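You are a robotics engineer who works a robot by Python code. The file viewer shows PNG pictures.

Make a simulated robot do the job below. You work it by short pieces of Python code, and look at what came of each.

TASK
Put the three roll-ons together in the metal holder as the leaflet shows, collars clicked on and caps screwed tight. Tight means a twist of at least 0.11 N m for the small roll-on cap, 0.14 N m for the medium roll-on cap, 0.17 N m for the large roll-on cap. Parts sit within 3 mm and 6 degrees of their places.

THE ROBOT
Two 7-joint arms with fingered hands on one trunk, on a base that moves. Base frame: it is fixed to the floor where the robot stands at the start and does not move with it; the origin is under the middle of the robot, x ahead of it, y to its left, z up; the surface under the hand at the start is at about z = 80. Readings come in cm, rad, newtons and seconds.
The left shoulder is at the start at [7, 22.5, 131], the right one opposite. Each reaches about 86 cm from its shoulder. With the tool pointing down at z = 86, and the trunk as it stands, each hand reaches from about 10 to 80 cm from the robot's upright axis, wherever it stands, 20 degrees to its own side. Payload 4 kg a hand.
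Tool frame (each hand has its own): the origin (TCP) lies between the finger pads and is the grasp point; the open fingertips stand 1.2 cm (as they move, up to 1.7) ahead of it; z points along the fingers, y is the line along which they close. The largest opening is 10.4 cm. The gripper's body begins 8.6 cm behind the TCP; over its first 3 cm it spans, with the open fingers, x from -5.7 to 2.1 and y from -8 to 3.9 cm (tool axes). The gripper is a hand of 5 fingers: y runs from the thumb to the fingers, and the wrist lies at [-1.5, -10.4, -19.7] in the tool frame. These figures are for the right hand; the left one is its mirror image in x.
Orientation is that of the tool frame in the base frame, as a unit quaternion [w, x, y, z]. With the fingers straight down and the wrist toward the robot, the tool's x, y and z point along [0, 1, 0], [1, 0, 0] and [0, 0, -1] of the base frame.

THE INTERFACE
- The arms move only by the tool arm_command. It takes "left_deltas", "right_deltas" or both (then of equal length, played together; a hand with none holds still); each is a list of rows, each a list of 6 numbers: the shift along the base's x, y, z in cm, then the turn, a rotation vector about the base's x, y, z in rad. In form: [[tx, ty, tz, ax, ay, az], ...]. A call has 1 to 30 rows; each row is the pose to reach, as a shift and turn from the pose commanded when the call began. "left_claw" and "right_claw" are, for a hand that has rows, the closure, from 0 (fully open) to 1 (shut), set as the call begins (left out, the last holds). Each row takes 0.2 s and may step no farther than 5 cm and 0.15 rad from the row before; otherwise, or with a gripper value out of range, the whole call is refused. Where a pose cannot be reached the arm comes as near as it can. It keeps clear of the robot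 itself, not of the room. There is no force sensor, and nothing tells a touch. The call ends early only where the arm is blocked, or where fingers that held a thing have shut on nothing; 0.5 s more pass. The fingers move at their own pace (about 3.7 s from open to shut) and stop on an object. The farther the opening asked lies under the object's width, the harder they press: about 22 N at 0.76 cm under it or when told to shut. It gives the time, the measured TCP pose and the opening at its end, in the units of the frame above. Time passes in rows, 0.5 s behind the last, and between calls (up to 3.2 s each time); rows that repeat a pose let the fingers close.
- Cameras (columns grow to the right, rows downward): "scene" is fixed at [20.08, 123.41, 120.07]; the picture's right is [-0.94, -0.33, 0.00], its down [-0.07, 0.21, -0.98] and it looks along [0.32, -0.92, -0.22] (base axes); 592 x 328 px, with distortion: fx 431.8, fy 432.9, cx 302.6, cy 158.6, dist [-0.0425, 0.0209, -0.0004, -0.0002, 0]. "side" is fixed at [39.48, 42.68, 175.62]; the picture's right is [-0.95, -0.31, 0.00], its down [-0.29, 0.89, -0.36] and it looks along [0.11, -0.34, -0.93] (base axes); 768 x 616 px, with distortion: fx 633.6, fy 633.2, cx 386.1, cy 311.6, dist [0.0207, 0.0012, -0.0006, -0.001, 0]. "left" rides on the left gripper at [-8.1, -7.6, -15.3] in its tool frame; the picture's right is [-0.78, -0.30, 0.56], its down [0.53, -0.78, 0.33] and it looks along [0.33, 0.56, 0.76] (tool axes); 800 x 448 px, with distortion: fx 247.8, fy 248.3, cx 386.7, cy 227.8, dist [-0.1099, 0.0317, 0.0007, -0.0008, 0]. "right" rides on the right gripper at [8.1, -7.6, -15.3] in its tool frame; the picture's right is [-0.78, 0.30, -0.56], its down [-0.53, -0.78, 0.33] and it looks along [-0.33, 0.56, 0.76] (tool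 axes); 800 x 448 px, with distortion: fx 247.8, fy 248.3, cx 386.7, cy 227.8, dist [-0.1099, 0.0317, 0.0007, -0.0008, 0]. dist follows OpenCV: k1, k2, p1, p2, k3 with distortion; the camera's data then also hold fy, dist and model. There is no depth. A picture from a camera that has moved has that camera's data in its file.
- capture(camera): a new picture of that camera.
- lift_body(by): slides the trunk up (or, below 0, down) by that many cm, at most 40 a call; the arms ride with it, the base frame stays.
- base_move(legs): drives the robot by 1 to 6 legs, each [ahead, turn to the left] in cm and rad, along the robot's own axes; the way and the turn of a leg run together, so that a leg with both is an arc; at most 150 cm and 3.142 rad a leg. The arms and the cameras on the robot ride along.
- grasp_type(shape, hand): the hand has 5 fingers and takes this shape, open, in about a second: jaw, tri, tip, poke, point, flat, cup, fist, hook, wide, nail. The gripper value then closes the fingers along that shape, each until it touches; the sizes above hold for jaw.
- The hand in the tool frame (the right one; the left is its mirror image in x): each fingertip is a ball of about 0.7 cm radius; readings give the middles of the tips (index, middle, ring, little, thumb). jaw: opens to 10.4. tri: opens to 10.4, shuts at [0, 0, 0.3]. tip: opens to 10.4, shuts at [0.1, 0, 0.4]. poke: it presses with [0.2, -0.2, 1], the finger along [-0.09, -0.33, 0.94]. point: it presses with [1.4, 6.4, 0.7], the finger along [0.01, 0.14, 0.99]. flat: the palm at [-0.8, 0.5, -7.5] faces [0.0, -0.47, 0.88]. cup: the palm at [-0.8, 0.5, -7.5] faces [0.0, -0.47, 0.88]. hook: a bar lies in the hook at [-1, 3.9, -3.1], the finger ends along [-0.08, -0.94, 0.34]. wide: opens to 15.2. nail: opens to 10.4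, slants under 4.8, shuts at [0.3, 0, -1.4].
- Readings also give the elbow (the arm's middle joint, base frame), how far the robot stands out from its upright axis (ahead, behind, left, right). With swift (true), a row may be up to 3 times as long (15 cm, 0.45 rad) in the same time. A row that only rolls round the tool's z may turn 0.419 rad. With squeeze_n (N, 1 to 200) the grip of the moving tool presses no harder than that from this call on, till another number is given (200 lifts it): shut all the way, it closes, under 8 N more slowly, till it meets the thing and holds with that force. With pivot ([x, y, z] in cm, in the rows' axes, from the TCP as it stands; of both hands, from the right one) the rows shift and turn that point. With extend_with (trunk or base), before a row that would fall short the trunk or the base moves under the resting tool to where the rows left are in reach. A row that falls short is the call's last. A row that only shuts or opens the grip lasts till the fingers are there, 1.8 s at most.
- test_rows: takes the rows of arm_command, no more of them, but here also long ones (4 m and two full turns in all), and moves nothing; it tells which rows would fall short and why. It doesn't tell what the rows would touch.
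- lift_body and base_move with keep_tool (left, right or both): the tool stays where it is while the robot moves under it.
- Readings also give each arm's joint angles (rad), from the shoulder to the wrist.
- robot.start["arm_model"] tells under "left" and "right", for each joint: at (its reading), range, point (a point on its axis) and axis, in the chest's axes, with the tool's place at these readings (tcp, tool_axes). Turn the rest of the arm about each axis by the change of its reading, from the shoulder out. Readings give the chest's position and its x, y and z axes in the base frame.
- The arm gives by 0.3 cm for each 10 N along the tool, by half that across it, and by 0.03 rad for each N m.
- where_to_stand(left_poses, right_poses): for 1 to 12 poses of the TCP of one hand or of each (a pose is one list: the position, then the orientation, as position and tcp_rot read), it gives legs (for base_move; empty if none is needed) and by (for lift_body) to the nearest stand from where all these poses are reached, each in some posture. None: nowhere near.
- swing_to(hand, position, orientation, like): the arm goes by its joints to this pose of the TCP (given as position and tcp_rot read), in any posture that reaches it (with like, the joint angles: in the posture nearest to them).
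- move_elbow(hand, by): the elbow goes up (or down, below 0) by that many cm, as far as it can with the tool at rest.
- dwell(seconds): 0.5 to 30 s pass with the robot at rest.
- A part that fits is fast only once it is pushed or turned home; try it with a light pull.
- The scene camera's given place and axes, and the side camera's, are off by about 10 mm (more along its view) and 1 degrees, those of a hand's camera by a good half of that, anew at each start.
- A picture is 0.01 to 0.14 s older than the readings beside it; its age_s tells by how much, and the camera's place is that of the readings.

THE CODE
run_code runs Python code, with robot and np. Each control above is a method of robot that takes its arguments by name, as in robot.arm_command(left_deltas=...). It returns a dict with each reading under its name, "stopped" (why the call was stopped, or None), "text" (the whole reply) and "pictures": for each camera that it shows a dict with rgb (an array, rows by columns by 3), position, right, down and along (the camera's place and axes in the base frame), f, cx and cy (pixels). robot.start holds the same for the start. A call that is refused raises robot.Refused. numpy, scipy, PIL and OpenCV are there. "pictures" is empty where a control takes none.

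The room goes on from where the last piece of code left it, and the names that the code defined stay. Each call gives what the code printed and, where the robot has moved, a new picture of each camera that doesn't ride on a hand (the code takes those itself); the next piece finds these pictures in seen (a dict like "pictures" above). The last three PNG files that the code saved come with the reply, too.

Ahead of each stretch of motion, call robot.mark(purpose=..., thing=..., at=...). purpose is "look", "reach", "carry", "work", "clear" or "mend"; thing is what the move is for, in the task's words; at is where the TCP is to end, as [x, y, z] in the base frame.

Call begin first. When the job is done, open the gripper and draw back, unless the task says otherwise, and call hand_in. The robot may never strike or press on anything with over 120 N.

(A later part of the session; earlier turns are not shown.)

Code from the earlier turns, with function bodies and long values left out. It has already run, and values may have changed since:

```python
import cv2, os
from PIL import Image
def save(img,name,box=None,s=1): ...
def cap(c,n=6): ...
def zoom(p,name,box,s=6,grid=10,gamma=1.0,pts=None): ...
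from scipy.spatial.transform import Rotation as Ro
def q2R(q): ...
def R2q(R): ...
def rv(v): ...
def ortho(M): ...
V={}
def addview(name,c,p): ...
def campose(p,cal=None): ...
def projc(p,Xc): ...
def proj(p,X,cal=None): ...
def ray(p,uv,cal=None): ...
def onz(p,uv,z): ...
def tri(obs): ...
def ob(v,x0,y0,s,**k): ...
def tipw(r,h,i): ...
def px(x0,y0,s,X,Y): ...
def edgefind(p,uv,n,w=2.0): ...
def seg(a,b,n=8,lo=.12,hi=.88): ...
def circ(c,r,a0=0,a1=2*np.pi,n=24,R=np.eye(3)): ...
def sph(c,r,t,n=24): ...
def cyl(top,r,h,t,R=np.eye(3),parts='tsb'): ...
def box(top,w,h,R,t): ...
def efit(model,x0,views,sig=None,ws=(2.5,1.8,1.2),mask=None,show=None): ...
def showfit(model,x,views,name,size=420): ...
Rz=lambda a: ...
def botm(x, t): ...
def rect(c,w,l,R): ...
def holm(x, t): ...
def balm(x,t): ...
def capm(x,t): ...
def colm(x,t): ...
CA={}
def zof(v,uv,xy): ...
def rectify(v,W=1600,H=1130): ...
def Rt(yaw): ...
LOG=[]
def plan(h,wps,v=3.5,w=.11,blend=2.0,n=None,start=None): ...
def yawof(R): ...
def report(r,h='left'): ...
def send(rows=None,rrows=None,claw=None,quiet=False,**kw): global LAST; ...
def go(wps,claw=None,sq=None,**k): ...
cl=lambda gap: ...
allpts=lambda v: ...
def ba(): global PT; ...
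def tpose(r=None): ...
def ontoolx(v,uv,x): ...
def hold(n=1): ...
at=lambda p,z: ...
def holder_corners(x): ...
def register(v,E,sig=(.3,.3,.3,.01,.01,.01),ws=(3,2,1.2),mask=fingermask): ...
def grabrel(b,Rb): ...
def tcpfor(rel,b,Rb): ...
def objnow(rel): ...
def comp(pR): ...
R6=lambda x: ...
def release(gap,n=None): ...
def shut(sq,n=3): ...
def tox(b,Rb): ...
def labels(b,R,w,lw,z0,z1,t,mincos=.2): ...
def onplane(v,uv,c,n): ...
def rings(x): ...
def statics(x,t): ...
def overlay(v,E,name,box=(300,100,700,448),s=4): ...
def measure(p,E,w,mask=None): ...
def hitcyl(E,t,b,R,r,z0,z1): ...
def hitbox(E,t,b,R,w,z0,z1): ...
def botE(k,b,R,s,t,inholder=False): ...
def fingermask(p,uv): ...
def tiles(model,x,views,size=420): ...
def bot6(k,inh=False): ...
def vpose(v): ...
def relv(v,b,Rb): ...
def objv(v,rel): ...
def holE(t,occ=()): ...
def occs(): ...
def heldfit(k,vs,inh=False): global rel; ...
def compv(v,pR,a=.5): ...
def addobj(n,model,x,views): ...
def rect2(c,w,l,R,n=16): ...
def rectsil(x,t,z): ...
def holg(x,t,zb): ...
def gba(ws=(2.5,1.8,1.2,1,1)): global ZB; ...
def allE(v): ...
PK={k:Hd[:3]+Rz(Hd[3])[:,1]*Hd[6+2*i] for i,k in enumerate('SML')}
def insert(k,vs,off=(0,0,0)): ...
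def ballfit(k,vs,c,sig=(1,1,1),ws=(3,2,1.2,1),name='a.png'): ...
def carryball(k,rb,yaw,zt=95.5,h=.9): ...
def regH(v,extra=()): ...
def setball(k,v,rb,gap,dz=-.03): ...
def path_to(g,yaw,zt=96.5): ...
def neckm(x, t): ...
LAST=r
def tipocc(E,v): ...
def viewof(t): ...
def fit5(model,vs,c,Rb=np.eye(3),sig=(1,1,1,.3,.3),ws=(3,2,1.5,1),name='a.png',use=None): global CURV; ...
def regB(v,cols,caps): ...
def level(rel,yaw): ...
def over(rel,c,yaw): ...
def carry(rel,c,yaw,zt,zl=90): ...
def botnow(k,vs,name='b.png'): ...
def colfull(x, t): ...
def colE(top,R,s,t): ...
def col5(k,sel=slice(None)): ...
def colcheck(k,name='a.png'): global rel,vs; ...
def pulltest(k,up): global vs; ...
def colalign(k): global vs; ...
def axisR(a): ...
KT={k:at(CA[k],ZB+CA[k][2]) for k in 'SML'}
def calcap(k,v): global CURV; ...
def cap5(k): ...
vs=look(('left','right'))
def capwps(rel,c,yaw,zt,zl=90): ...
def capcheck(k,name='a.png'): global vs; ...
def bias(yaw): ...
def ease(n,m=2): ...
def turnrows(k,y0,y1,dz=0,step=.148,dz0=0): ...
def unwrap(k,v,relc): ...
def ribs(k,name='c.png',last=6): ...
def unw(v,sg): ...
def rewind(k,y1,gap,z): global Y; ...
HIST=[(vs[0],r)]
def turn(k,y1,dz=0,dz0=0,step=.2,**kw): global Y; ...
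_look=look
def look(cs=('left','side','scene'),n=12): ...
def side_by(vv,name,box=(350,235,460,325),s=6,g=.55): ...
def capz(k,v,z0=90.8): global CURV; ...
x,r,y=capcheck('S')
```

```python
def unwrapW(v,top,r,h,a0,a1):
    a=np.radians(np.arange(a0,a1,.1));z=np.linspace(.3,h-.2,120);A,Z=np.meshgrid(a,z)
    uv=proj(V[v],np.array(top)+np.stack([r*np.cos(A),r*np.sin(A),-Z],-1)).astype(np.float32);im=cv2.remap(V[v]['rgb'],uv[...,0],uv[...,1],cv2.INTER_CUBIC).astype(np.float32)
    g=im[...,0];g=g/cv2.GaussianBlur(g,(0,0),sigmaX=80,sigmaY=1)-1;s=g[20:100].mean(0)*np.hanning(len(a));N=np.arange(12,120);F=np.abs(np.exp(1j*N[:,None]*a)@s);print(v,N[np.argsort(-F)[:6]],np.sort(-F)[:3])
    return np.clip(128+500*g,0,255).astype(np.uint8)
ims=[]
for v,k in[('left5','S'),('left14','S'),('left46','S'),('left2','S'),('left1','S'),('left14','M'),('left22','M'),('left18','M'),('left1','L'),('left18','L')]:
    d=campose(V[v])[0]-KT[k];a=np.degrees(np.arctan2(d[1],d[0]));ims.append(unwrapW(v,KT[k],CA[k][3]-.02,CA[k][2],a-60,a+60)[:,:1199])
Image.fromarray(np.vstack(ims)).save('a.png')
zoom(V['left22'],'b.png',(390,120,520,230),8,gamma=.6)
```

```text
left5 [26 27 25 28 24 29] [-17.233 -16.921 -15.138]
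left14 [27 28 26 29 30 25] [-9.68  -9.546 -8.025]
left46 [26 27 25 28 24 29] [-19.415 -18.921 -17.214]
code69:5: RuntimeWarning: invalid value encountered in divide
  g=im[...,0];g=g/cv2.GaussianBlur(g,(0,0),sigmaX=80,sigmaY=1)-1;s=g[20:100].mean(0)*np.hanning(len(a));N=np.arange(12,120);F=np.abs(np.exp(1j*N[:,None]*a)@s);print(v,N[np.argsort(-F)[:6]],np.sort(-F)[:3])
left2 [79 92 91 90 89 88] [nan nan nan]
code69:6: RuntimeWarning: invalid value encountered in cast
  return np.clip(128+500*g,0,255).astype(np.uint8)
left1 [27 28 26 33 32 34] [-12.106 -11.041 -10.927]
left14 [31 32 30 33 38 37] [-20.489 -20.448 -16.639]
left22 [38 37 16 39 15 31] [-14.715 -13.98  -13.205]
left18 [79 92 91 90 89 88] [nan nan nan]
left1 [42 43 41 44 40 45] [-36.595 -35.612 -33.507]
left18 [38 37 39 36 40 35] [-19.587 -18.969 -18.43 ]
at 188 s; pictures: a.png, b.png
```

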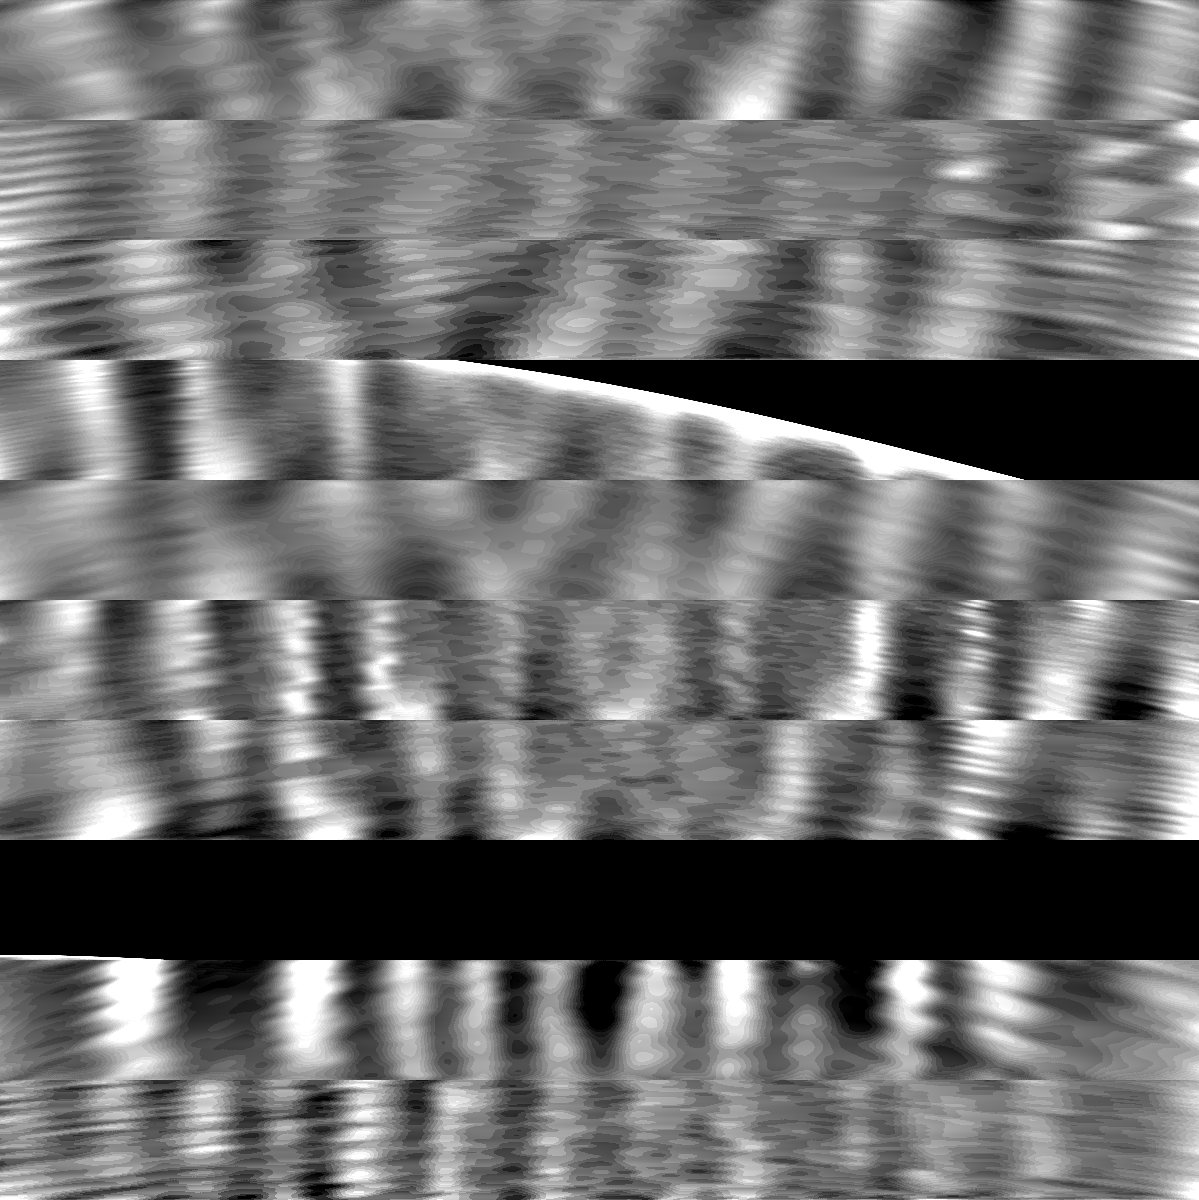

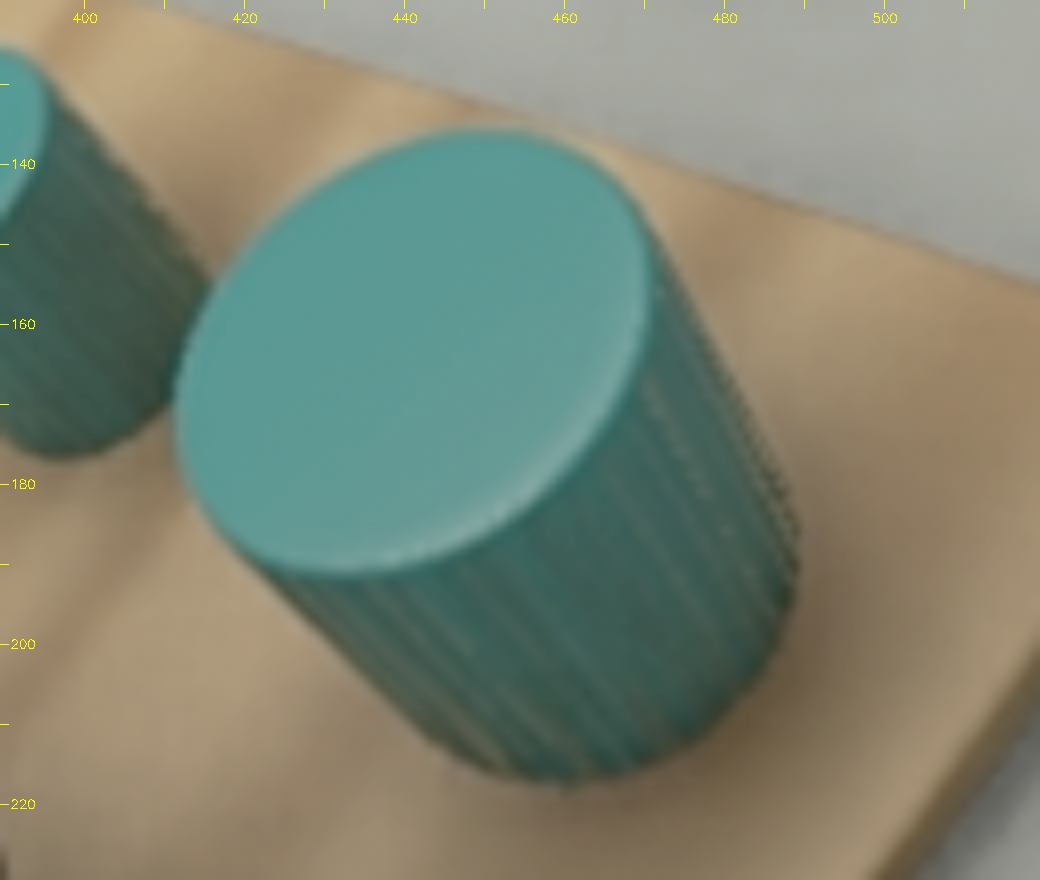

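```python
turn('S',-1.68,dz=-.08)
x,r,y=capcheck('S');HIST.append((vs[0],r));ribs('S');side_by(['left51',vs[0]],'a.png',s=7);print(capz('S',vs[1]))
```

```text
t 189.0 stop None pos [57.97, 41.48, 89.37] err [-0.134 -0.094  0.03 ] rerr [-0.006  0.     0.001] gap 2.64
['left57', 'scene57', 'side57']
reg (array([-0.062,  0.087,  0.12 , -0.002, -0.   ,  0.   ]), np.float64(0.07002056049862018))
fit [58.043 41.391 90.733  0.025  0.006] 0.14 in tool [-0.081  0.149 -1.378] axis [ 0.011  0.029 -1.   ]
off axis [-0.037 -0.039] hand-cmd [ 0.038 -0.051  0.014]
[[-0.93, 1.87, 0.33], [0.87, 1.97, 0.46], [2.5, -0.44, -6.55], [3.67, -0.58, -7.07], [0.03, -2.02, 0.34]]
bottle S [58.062 41.45  81.309 -0.001  0.    -0.001] 0.45 moved [-0.028  0.031 -0.048]
(array([58.041, 90.718]), 0.17)
at 189 s; pictures: scene, side, b.png, c.png, a.png
```

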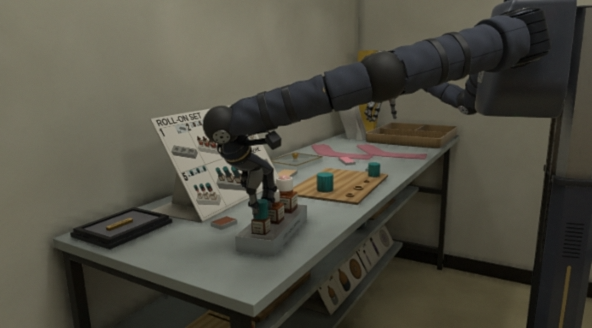

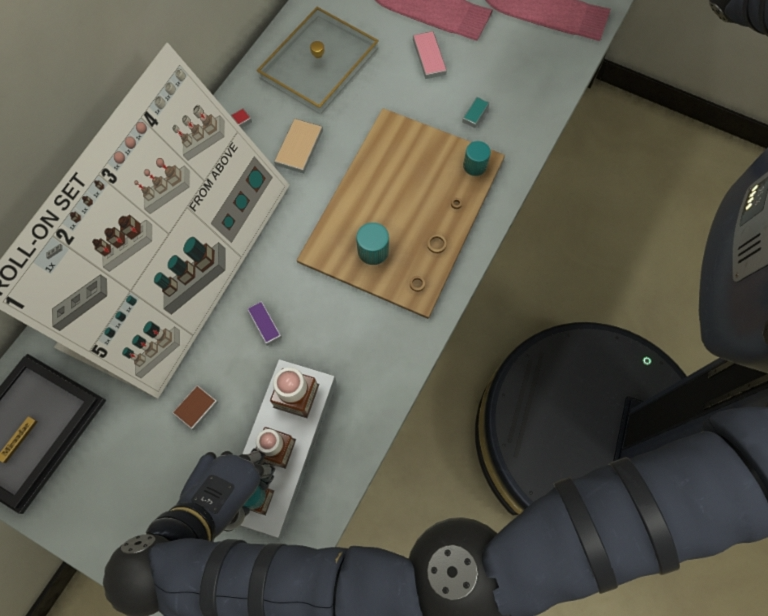

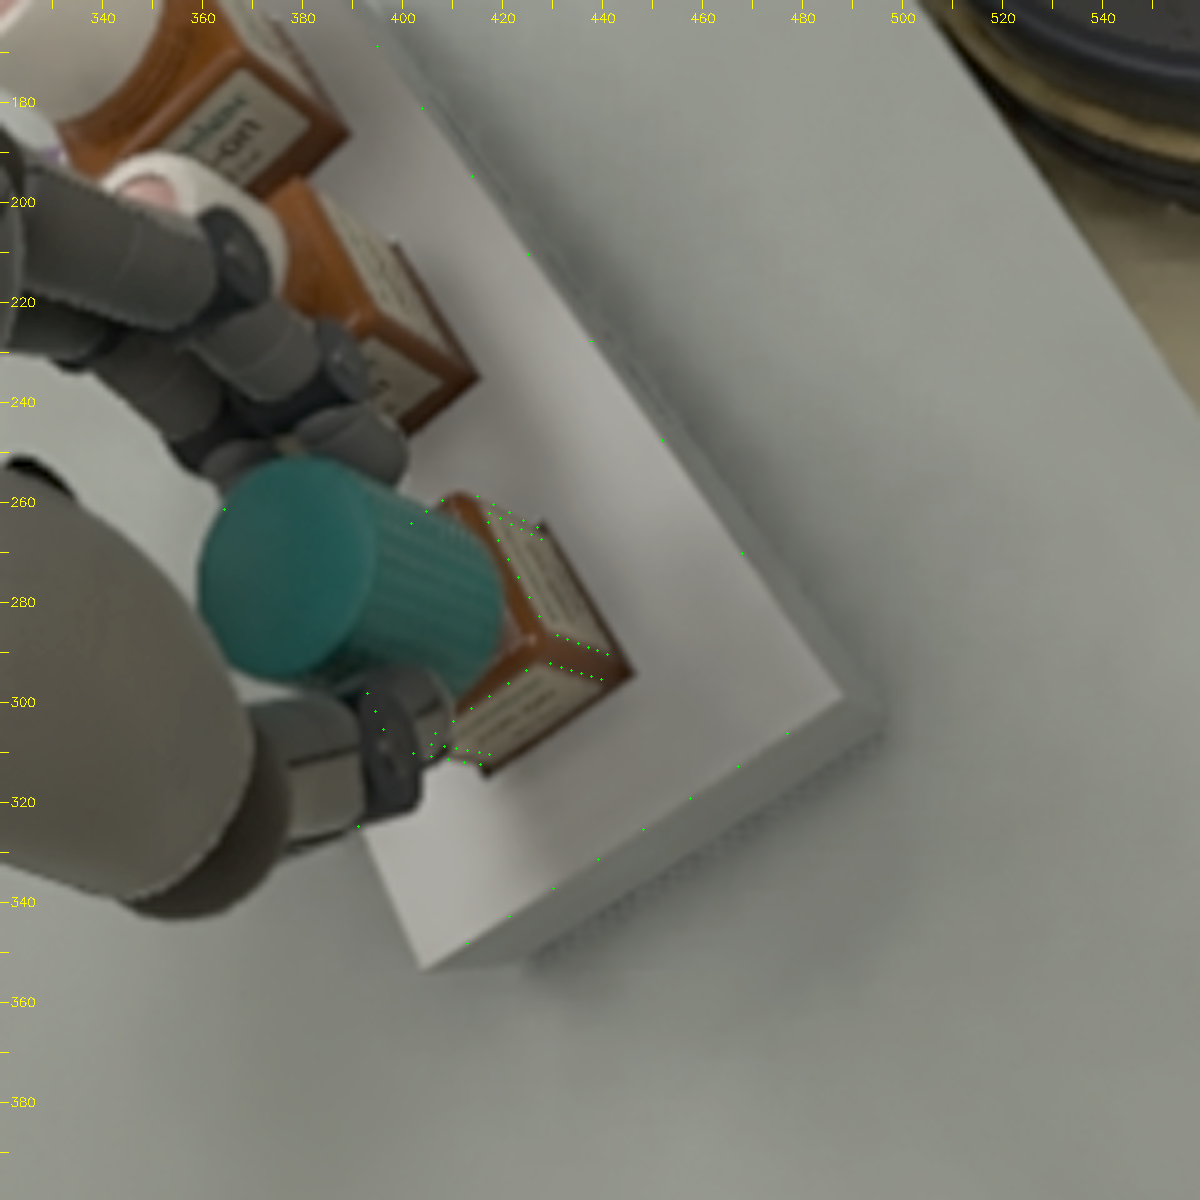

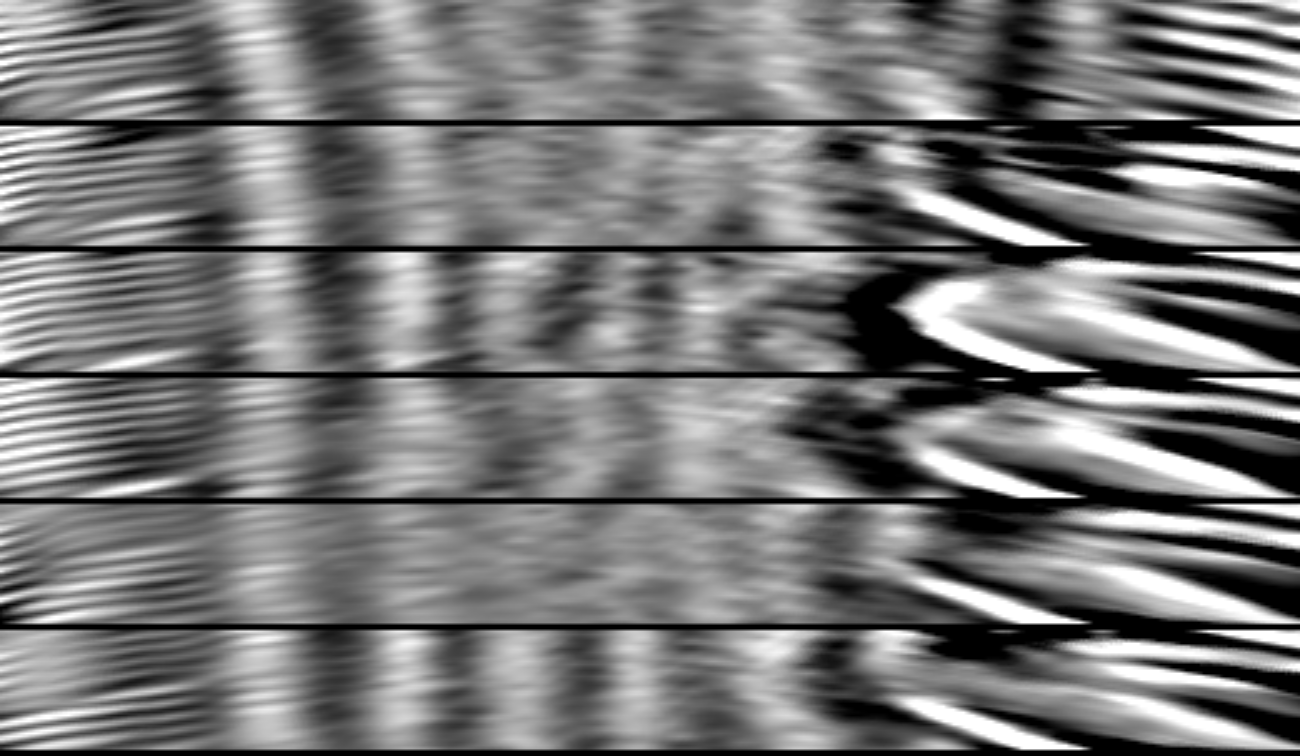

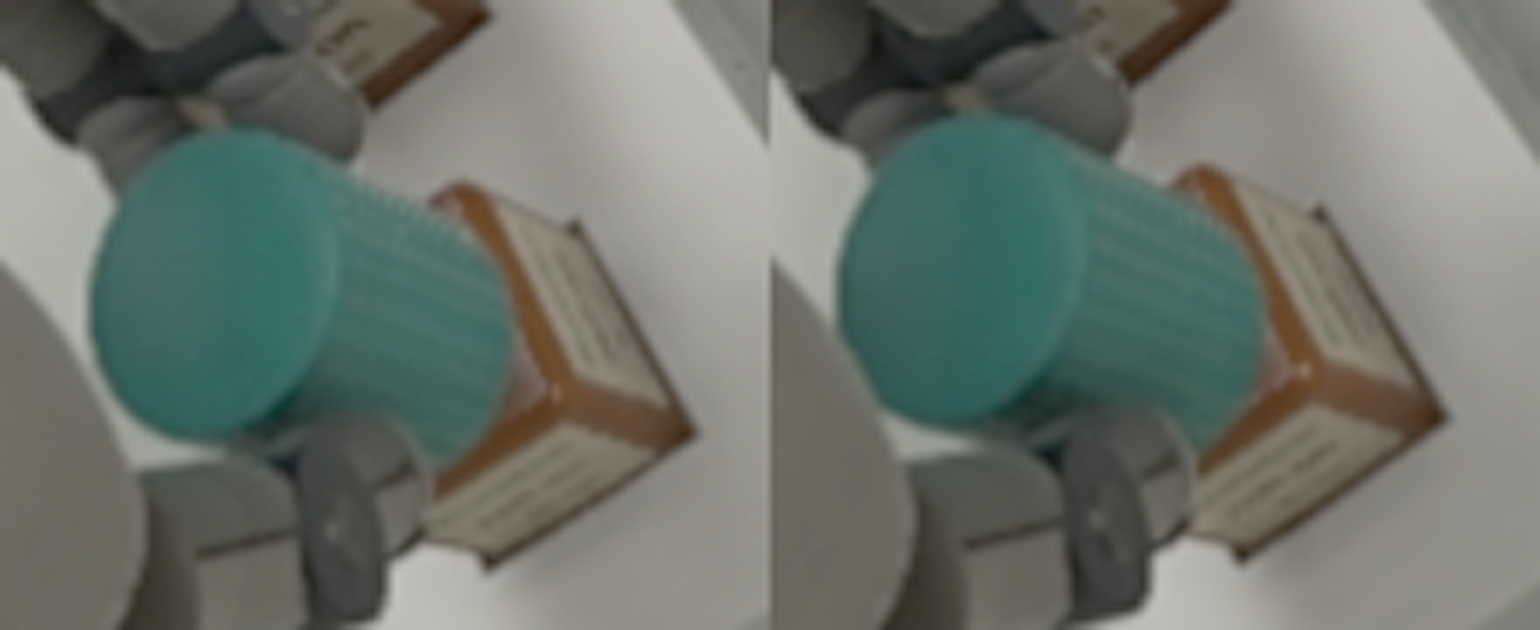

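```python
rewind('S',1.9,4.1,89.65)
shut(12,0)
x,r,y=capcheck('S');HIST=[(vs[0],r)]
turn('S',.6,dz=-.05,dz0=-.15)
x,r,y=capcheck('S');HIST.append((vs[0],r));HIST=[('left53',relv('left53',*objv('left53',HIST[0][1]))),('left54',r)]+HIST;ribs('S');side_by(['left54',vs[0]],'a.png',s=7);print(capz('S',vs[1]))
```

```text
t 190.5 stop None pos [58.01, 41.5, 89.29] err [-0.094 -0.074 -0.05 ] rerr [-0.002  0.004  0.003] gap 4.07
t 193.9 stop None pos [58.2, 41.51, 89.65] err [-0.018 -0.157  0.   ] rerr [ 0. -0.  0.] gap 4.08
t 195.4 stop None pos [58.2, 41.77, 89.63] err [-0.018  0.103 -0.02 ] rerr [ 0.    -0.     0.002] gap 2.41
[[-1.04, 1.78, 0.46], [0.94, 1.94, 0.4], [2.38, -0.84, -6.18], [3.52, -0.84, -6.74], [0.01, -2.12, 0.25]]
['left58', 'scene58', 'side58']
reg (array([-0.142, -0.005, -0.094, -0.   , -0.001,  0.002]), np.float64(0.1065956825844495))
fit [58.193 41.43  90.818 -0.004 -0.016] 0.18 in tool [-0.028  0.09  -1.147] axis [ 0.019  0.009 -1.   ]
off axis [0.113 0.   ] hand-cmd [-0.027 -0.333  0.022]
[[-1.04, 1.78, 0.46], [0.94, 1.94, 0.4], [2.38, -0.84, -6.18], [3.52, -0.84, -6.74], [0.01, -2.12, 0.25]]
bottle S [58.153 41.485 81.309 -0.001 -0.    -0.021] 0.22 moved [ 0.063  0.066 -0.069]
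t 197.5 stop None pos [58.11, 41.52, 89.51] err [-0.086 -0.001  0.06 ] rerr [ 0.003 -0.004  0.003] gap 2.39
['left59', 'scene59', 'side59']
reg (array([-0.035,  0.013, -0.022, -0.   , -0.   ,  0.   ]), np.float64(0.038457848249769236))
fit [58.1   41.361 90.718 -0.    -0.012] 0.15 in tool [-0.076  0.019 -1.204] axis [ 0.012 -0.007 -1.   ]
off axis [ 0.02  -0.069] hand-cmd [-0.155 -0.102  0.064]
[[-0.86, 1.76, 0.41], [0.94, 1.94, 0.4], [2.47, -0.31, -6.54], [3.69, -0.49, -7.08], [-0.08, -2.24, 0.3]]
bottle S [58.16  41.436 81.309 -0.001  0.    -0.033] 0.25 moved [ 0.07   0.018 -0.081]
(array([58.006, 90.613]), 0.25)
at 197 s; pictures: scene, side, b.png, c.png, a.png
```

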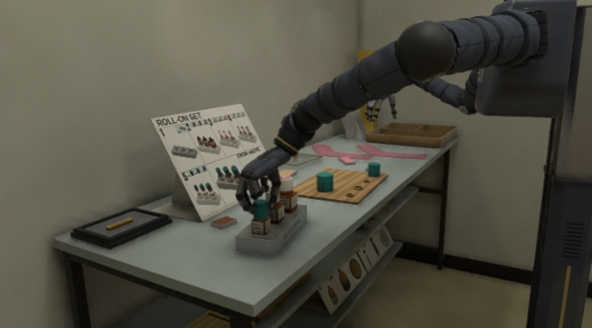

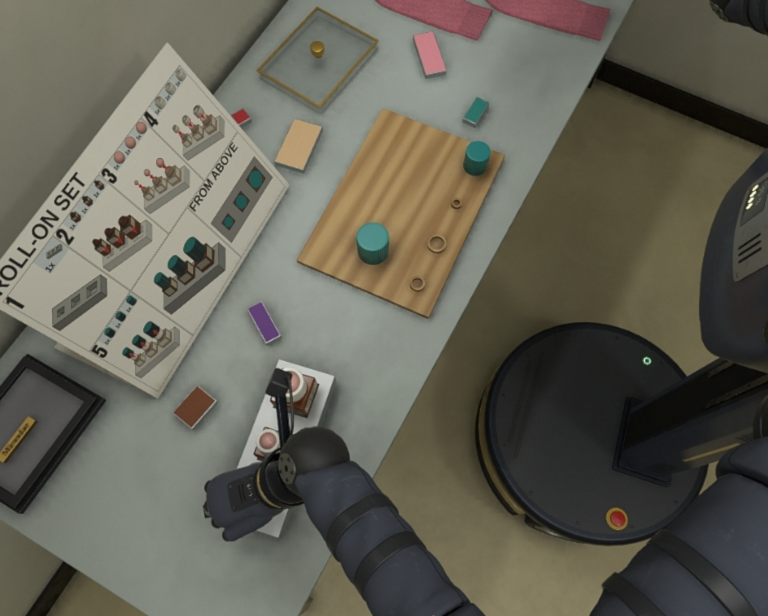

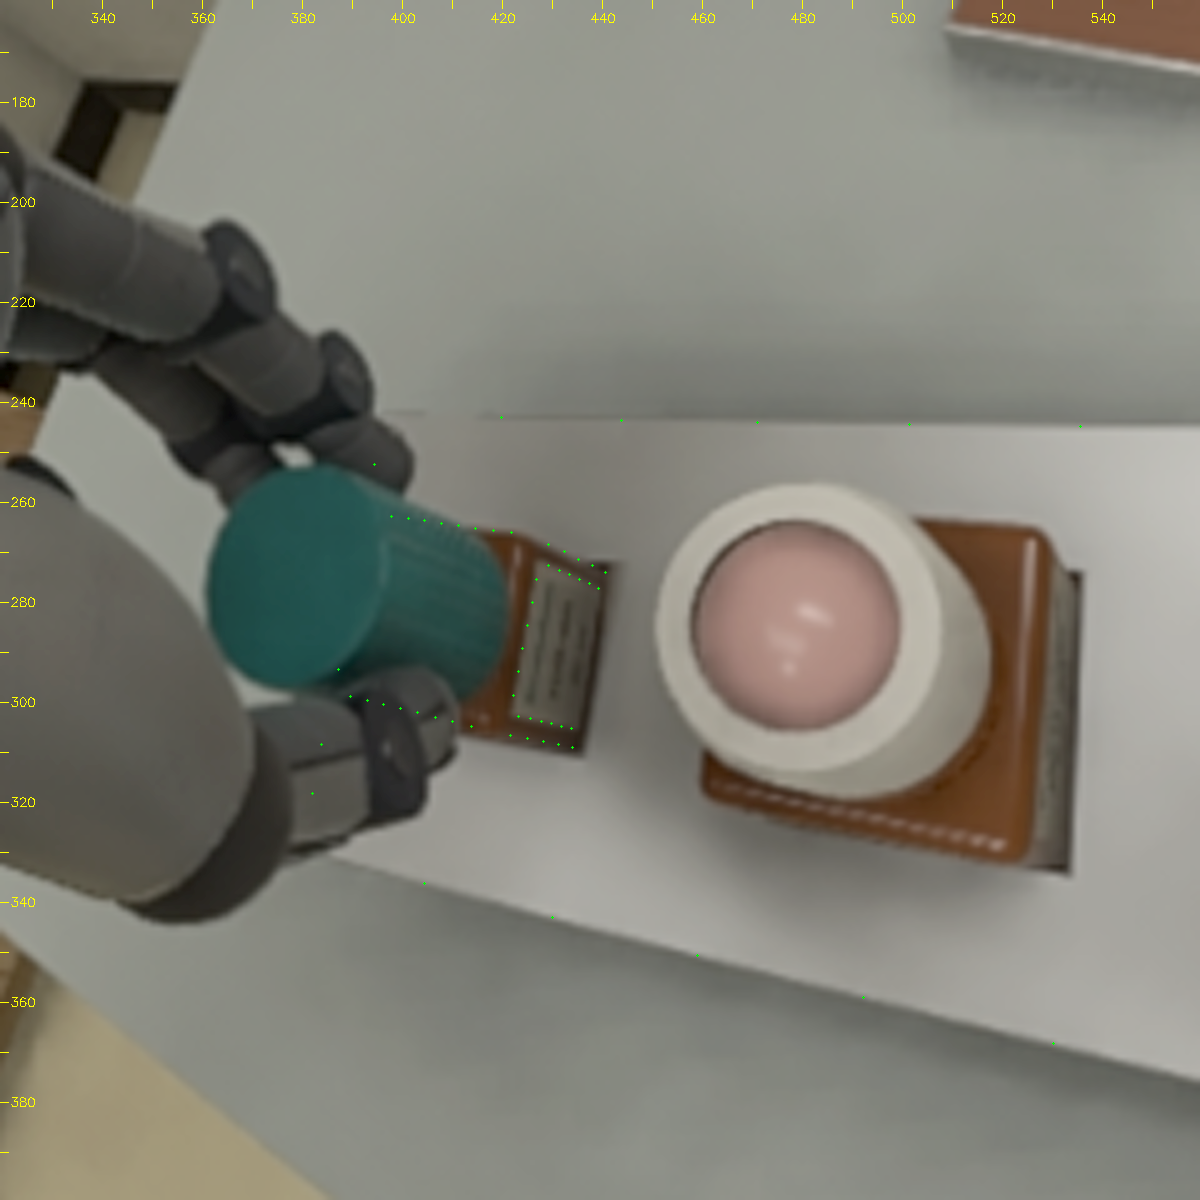

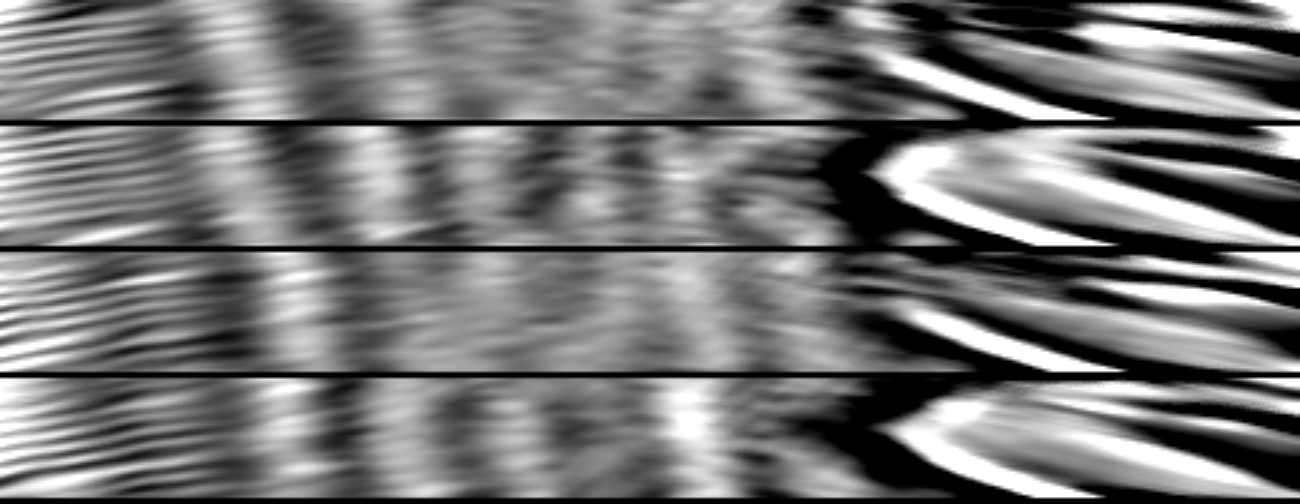

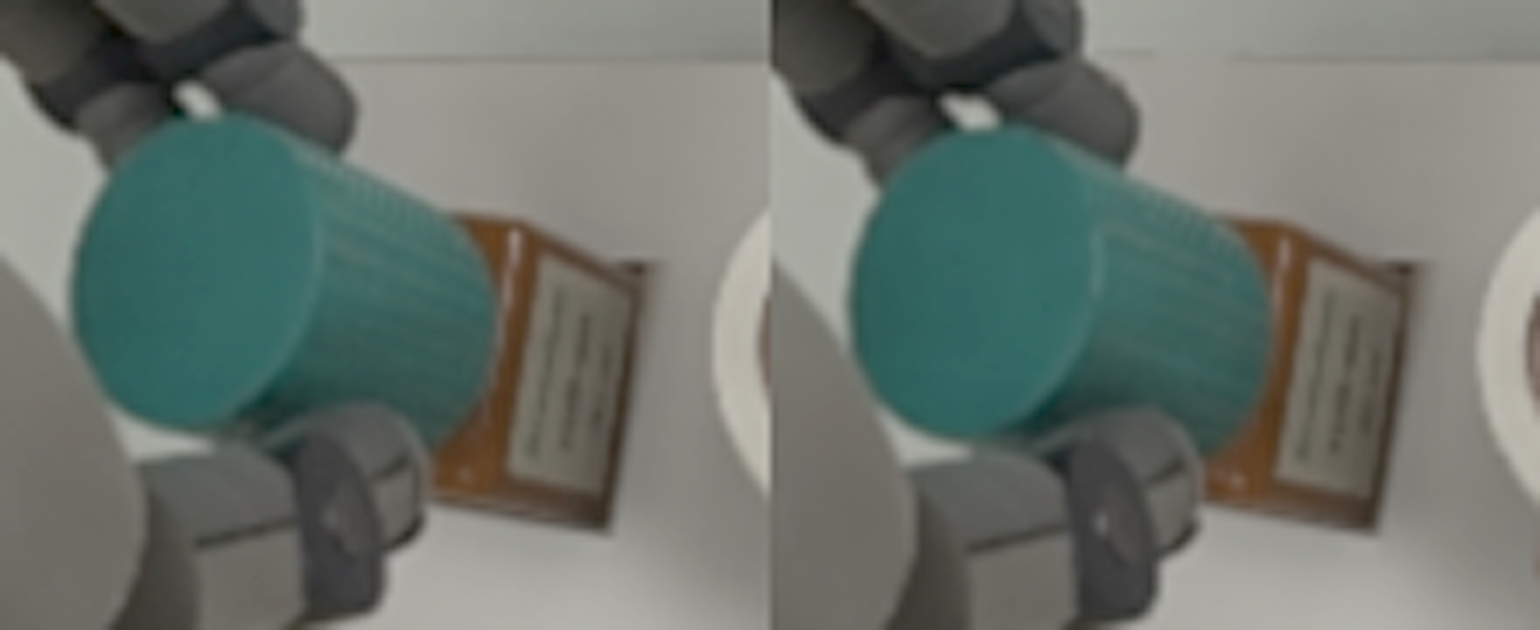

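```python
import inspect
print(HIST[-3:])
turn('S',-.3,dz=-.035)
x,r,y=capcheck('S');HIST.append((vs[0],HIST[-1][1]));print(capz('S',vs[1],90.6));ribs('S')
print(LAST['left_tcp_rot'],yawof(vpose(vs[0])[1]))
```

```text
[('left54', (array([-0.076,  0.019, -1.204]), array([[-0.569,  0.822,  0.012],
       [ 0.822,  0.569, -0.007],
       [-0.012,  0.006, -1.   ]]))), ('left58', (array([-0.028,  0.09 , -1.147]), array([[-0.945, -0.327,  0.019],
       [-0.326,  0.945,  0.009],
       [-0.021,  0.002, -1.   ]]))), ('left59', (array([-0.076,  0.019, -1.204]), array([[-0.569,  0.822,  0.012],
       [ 0.822,  0.569, -0.007],
       [-0.012,  0.006, -1.   ]])))]
t 199.4 stop None pos [58.08, 41.41, 89.51] err [-0.036 -0.088  0.095] rerr [-0.001  0.004  0.006] gap 2.38
['left60', 'scene60', 'side60']
reg (array([ 0.097,  0.056,  0.028,  0.001, -0.   ,  0.002]), np.float64(0.07151717578649622))
fit [57.815 41.314 90.98  -0.03   0.028] 0.25 in tool [-0.22  -0.17  -1.573] axis [ 0.037  0.017 -0.999]
off axis [-0.265 -0.116] hand-cmd [-0.076 -0.021 -0.009]
[[-0.86, 1.76, 0.41], [0.85, 1.74, 0.44], [2.47, -0.31, -6.54], [3.69, -0.49, -7.08], [-0.39, -2.16, 0.31]]
bottle S [58.064 41.438 81.309 -0.002 -0.    -0.009] 0.31 moved [-0.026  0.02  -0.057]
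(array([58.165, 90.514]), 0.16)
[-0.001, 0.803, 0.596, -0.002] -0.2949355841180705
at 199 s; pictures: scene, side, a.png, b.png, c.png
```

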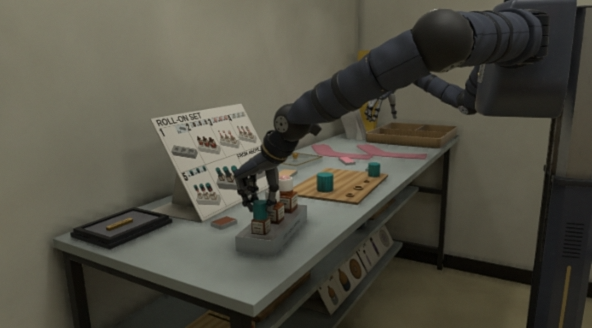

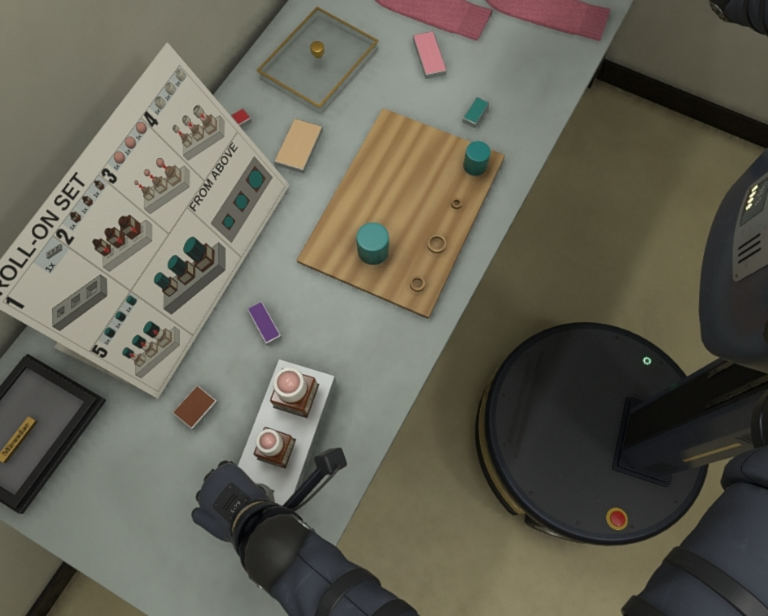

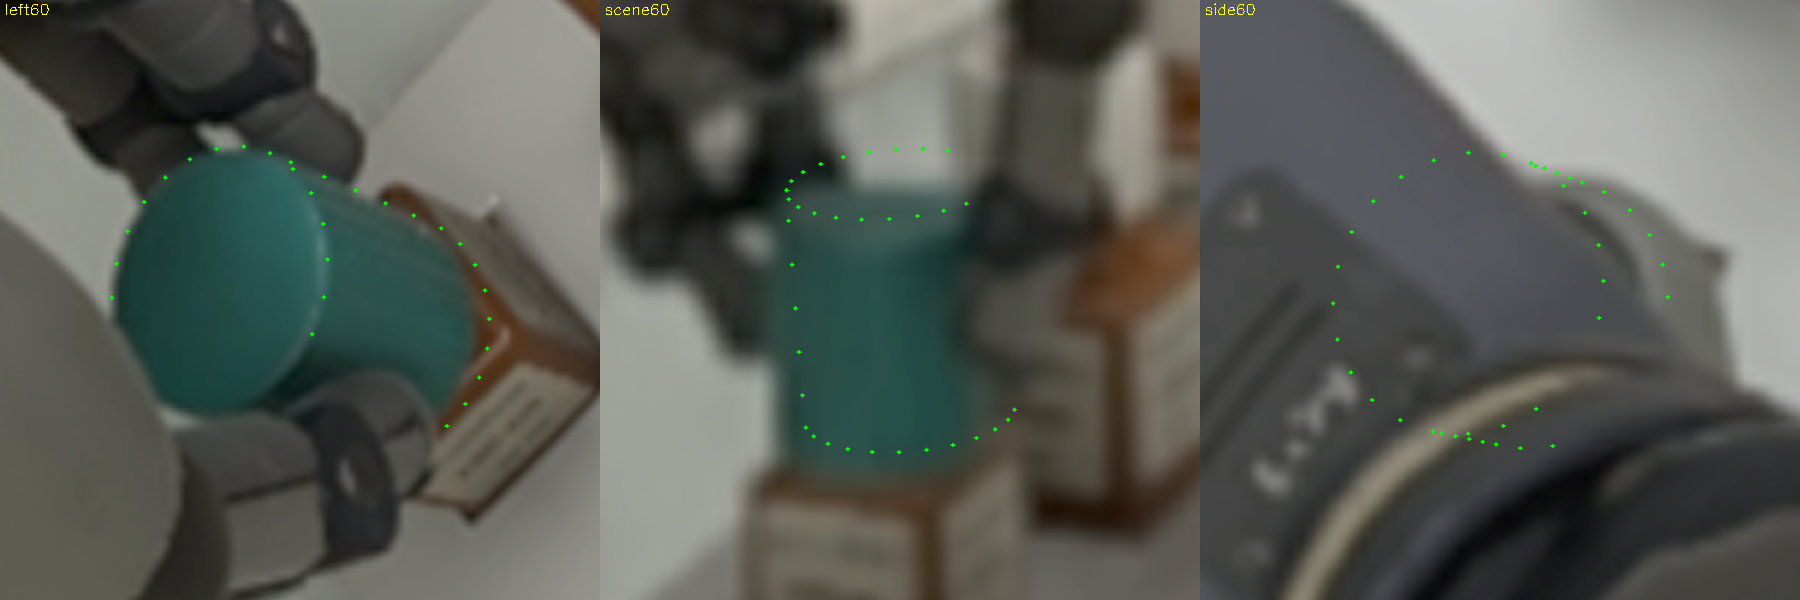

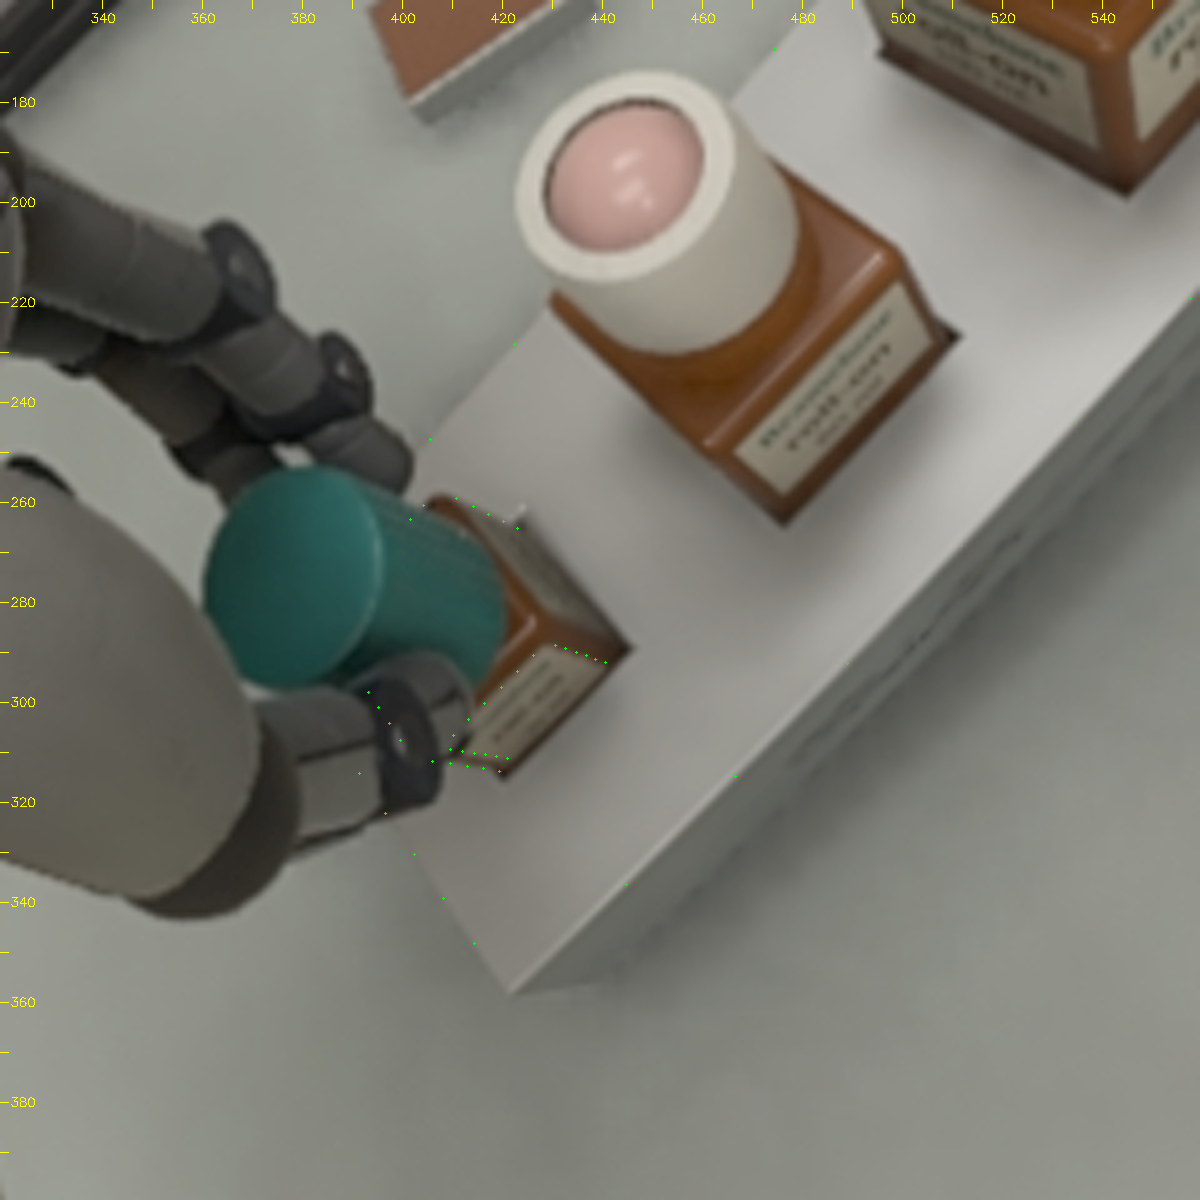

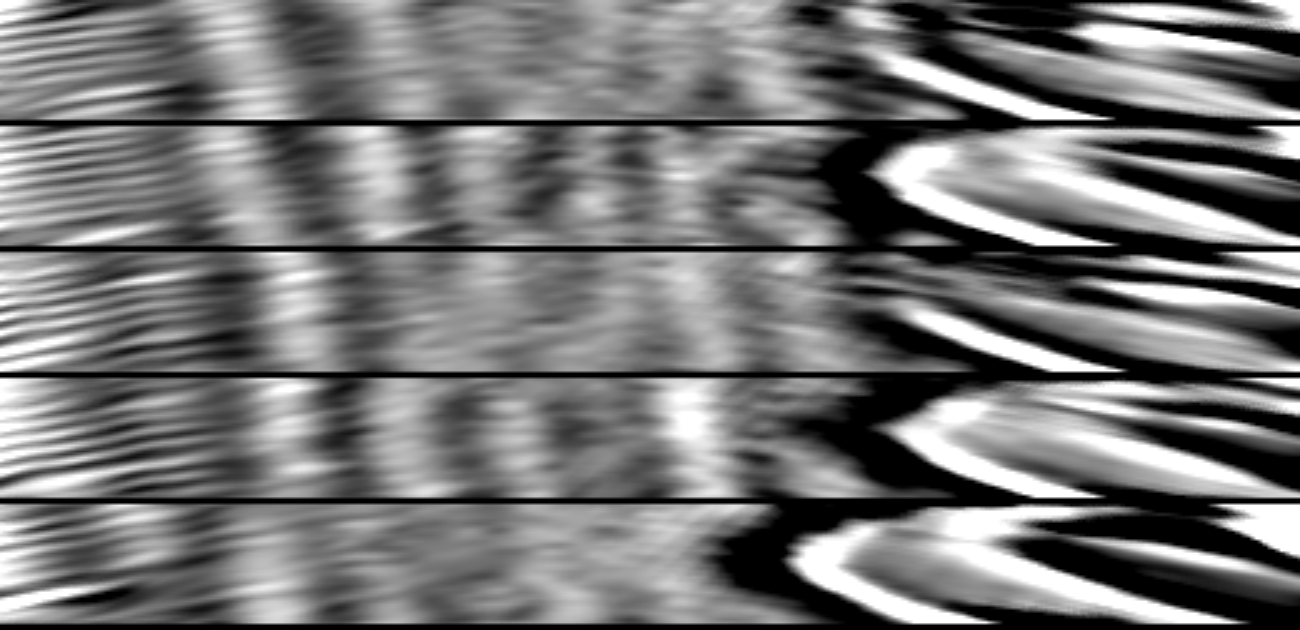

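```python
for p,R,r in LOG[-16:]:
    q=r['left_tcp_rot'];Rm=Ro.from_quat([q[1],q[2],q[3],q[0]]).as_matrix()
    print(r['time'],round(yawof(R),2),Ro.from_matrix(Rm@R.T).as_rotvec().round(4),np.array(r['left_position'])-p,np.array(r['left_fingertips'])[[0,1,4],:2].ravel(),r['left_finger_gap'])
for v in ['left5%d'%i for i in range(10)]+['left60']:
    if v in V:
        p,R=vpose(v);c=V[v]['cmd'];print(v,round(yawof(R),2),Ro.from_matrix(R@c[1].T).as_rotvec().round(4)*1000,p-c[0])
side_by(['left58','left59','left60'],'a.png',(335,215,455,335),5)
side_by(['scene58','scene59','scene60'],'b.png',(230,185,300,255),8)
```

```text
167.8 2.2 [-0.003 -0.002  0.001] [-0.083  0.029  0.022] [-0.99  1.65  0.89  1.8   0.02 -2.2 ] 2.55
171.5 -0.0 [ 0.002 -0.004  0.007] [ 0.02  -0.023  0.202] [-0.99  1.65  0.92  1.79  0.02 -2.2 ] 2.55
174.7 -1.65 [-0.    -0.004 -0.001] [-0.076 -0.033  0.222] [-0.99  1.65  0.92  1.79  0.02 -2.2 ] 2.54
176.2 -1.65 [-0.    -0.002 -0.003] [-0.046  0.057 -0.018] [-0.9   2.63  0.88  2.73  0.   -3.01] 4.2
179.7 1.9 [ 0.001 -0.004  0.   ] [-0.028 -0.047 -0.03 ] [-0.9   2.63  0.88  2.73  0.   -3.01] 4.23
181.6 1.9 [ 0.    -0.002 -0.002] [-0.018 -0.037 -0.02 ] [-0.89  1.85  0.91  2.02 -0.1  -2.08] 2.78
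182.3 1.9 [ 0.    -0.002 -0.002] [ 0.002 -0.037  0.   ] [-0.89  1.85  0.91  2.02  0.03 -2.02] 2.65
184.6 0.6 [ 0.003  0.001 -0.003] [ 0.064 -0.011 -0.13 ] [-0.89  1.85  0.91  2.02  0.03 -2.02] 2.62
186.1 -0.1 [-0.001  0.002  0.001] [ 0.084 -0.011 -0.04 ] [-0.89  1.85  0.91  2.02  0.03 -2.02] 2.62
187.8 -1.1 [-0.003 -0.005  0.004] [-0.106 -0.09  -0.01 ] [-0.93  1.87  0.87  1.97  0.03 -2.02] 2.62
189.0 -1.68 [-0.006  0.     0.001] [-0.134 -0.094  0.03 ] [-0.93  1.87  0.87  1.97  0.03 -2.02] 2.64
190.5 -1.68 [-0.002  0.004  0.003] [-0.094 -0.074 -0.05 ] [-0.82  2.7   0.92  2.86  0.02 -2.8 ] 4.07
193.9 1.9 [ 0. -0.  0.] [-0.018 -0.157  0.   ] [-0.82  2.7   0.92  2.86  0.02 -2.8 ] 4.08
195.4 1.9 [ 0.    -0.     0.002] [-0.018  0.103 -0.02 ] [-1.04  1.78  0.94  1.94  0.01 -2.12] 2.41
197.5 0.6 [ 0.003 -0.004  0.003] [-0.086 -0.001  0.06 ] [-0.86  1.76  0.94  1.94 -0.08 -2.24] 2.39
199.4 -0.3 [-0.001  0.004  0.006] [-0.036 -0.088  0.095] [-0.86  1.76  0.85  1.74 -0.39 -2.16] 2.38
left50 0.0 [ 3.3 -5.2  4.6] [-0.059 -0.023  0.133]
left51 -1.65 [-2.  -7.7 -0.2] [ 0.04  -0.056  0.073]
left52 1.9 [-0.5 -0.8  1.1] [-0.087 -0.286 -0.205]
left53 1.9 [-1.3  0.7  0. ] [-0.027 -0.333 -0.029]
left54 0.6 [ 4.8  0.2 -2. ] [-0.157 -0.006 -0.089]
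left55 -0.1 [2.9 0.1 0.3] [-0.087 -0.03  -0.042]
left56 -1.1 [-2.8 -6.3  3.2] [ 0.018 -0.04  -0.069]
left57 -1.68 [-5.2 -2.1  2.8] [ 0.038 -0.051  0.014]
left58 1.9 [-1.8  4.7  3.5] [-0.027 -0.333  0.022]
left59 0.61 [ 5.6 -0.2  5.6] [-0.155 -0.102  0.064]
left60 -0.29 [0.9 0.5 5.1] [-0.076 -0.021 -0.009]
at 199 s; pictures: a.png, b.png
```

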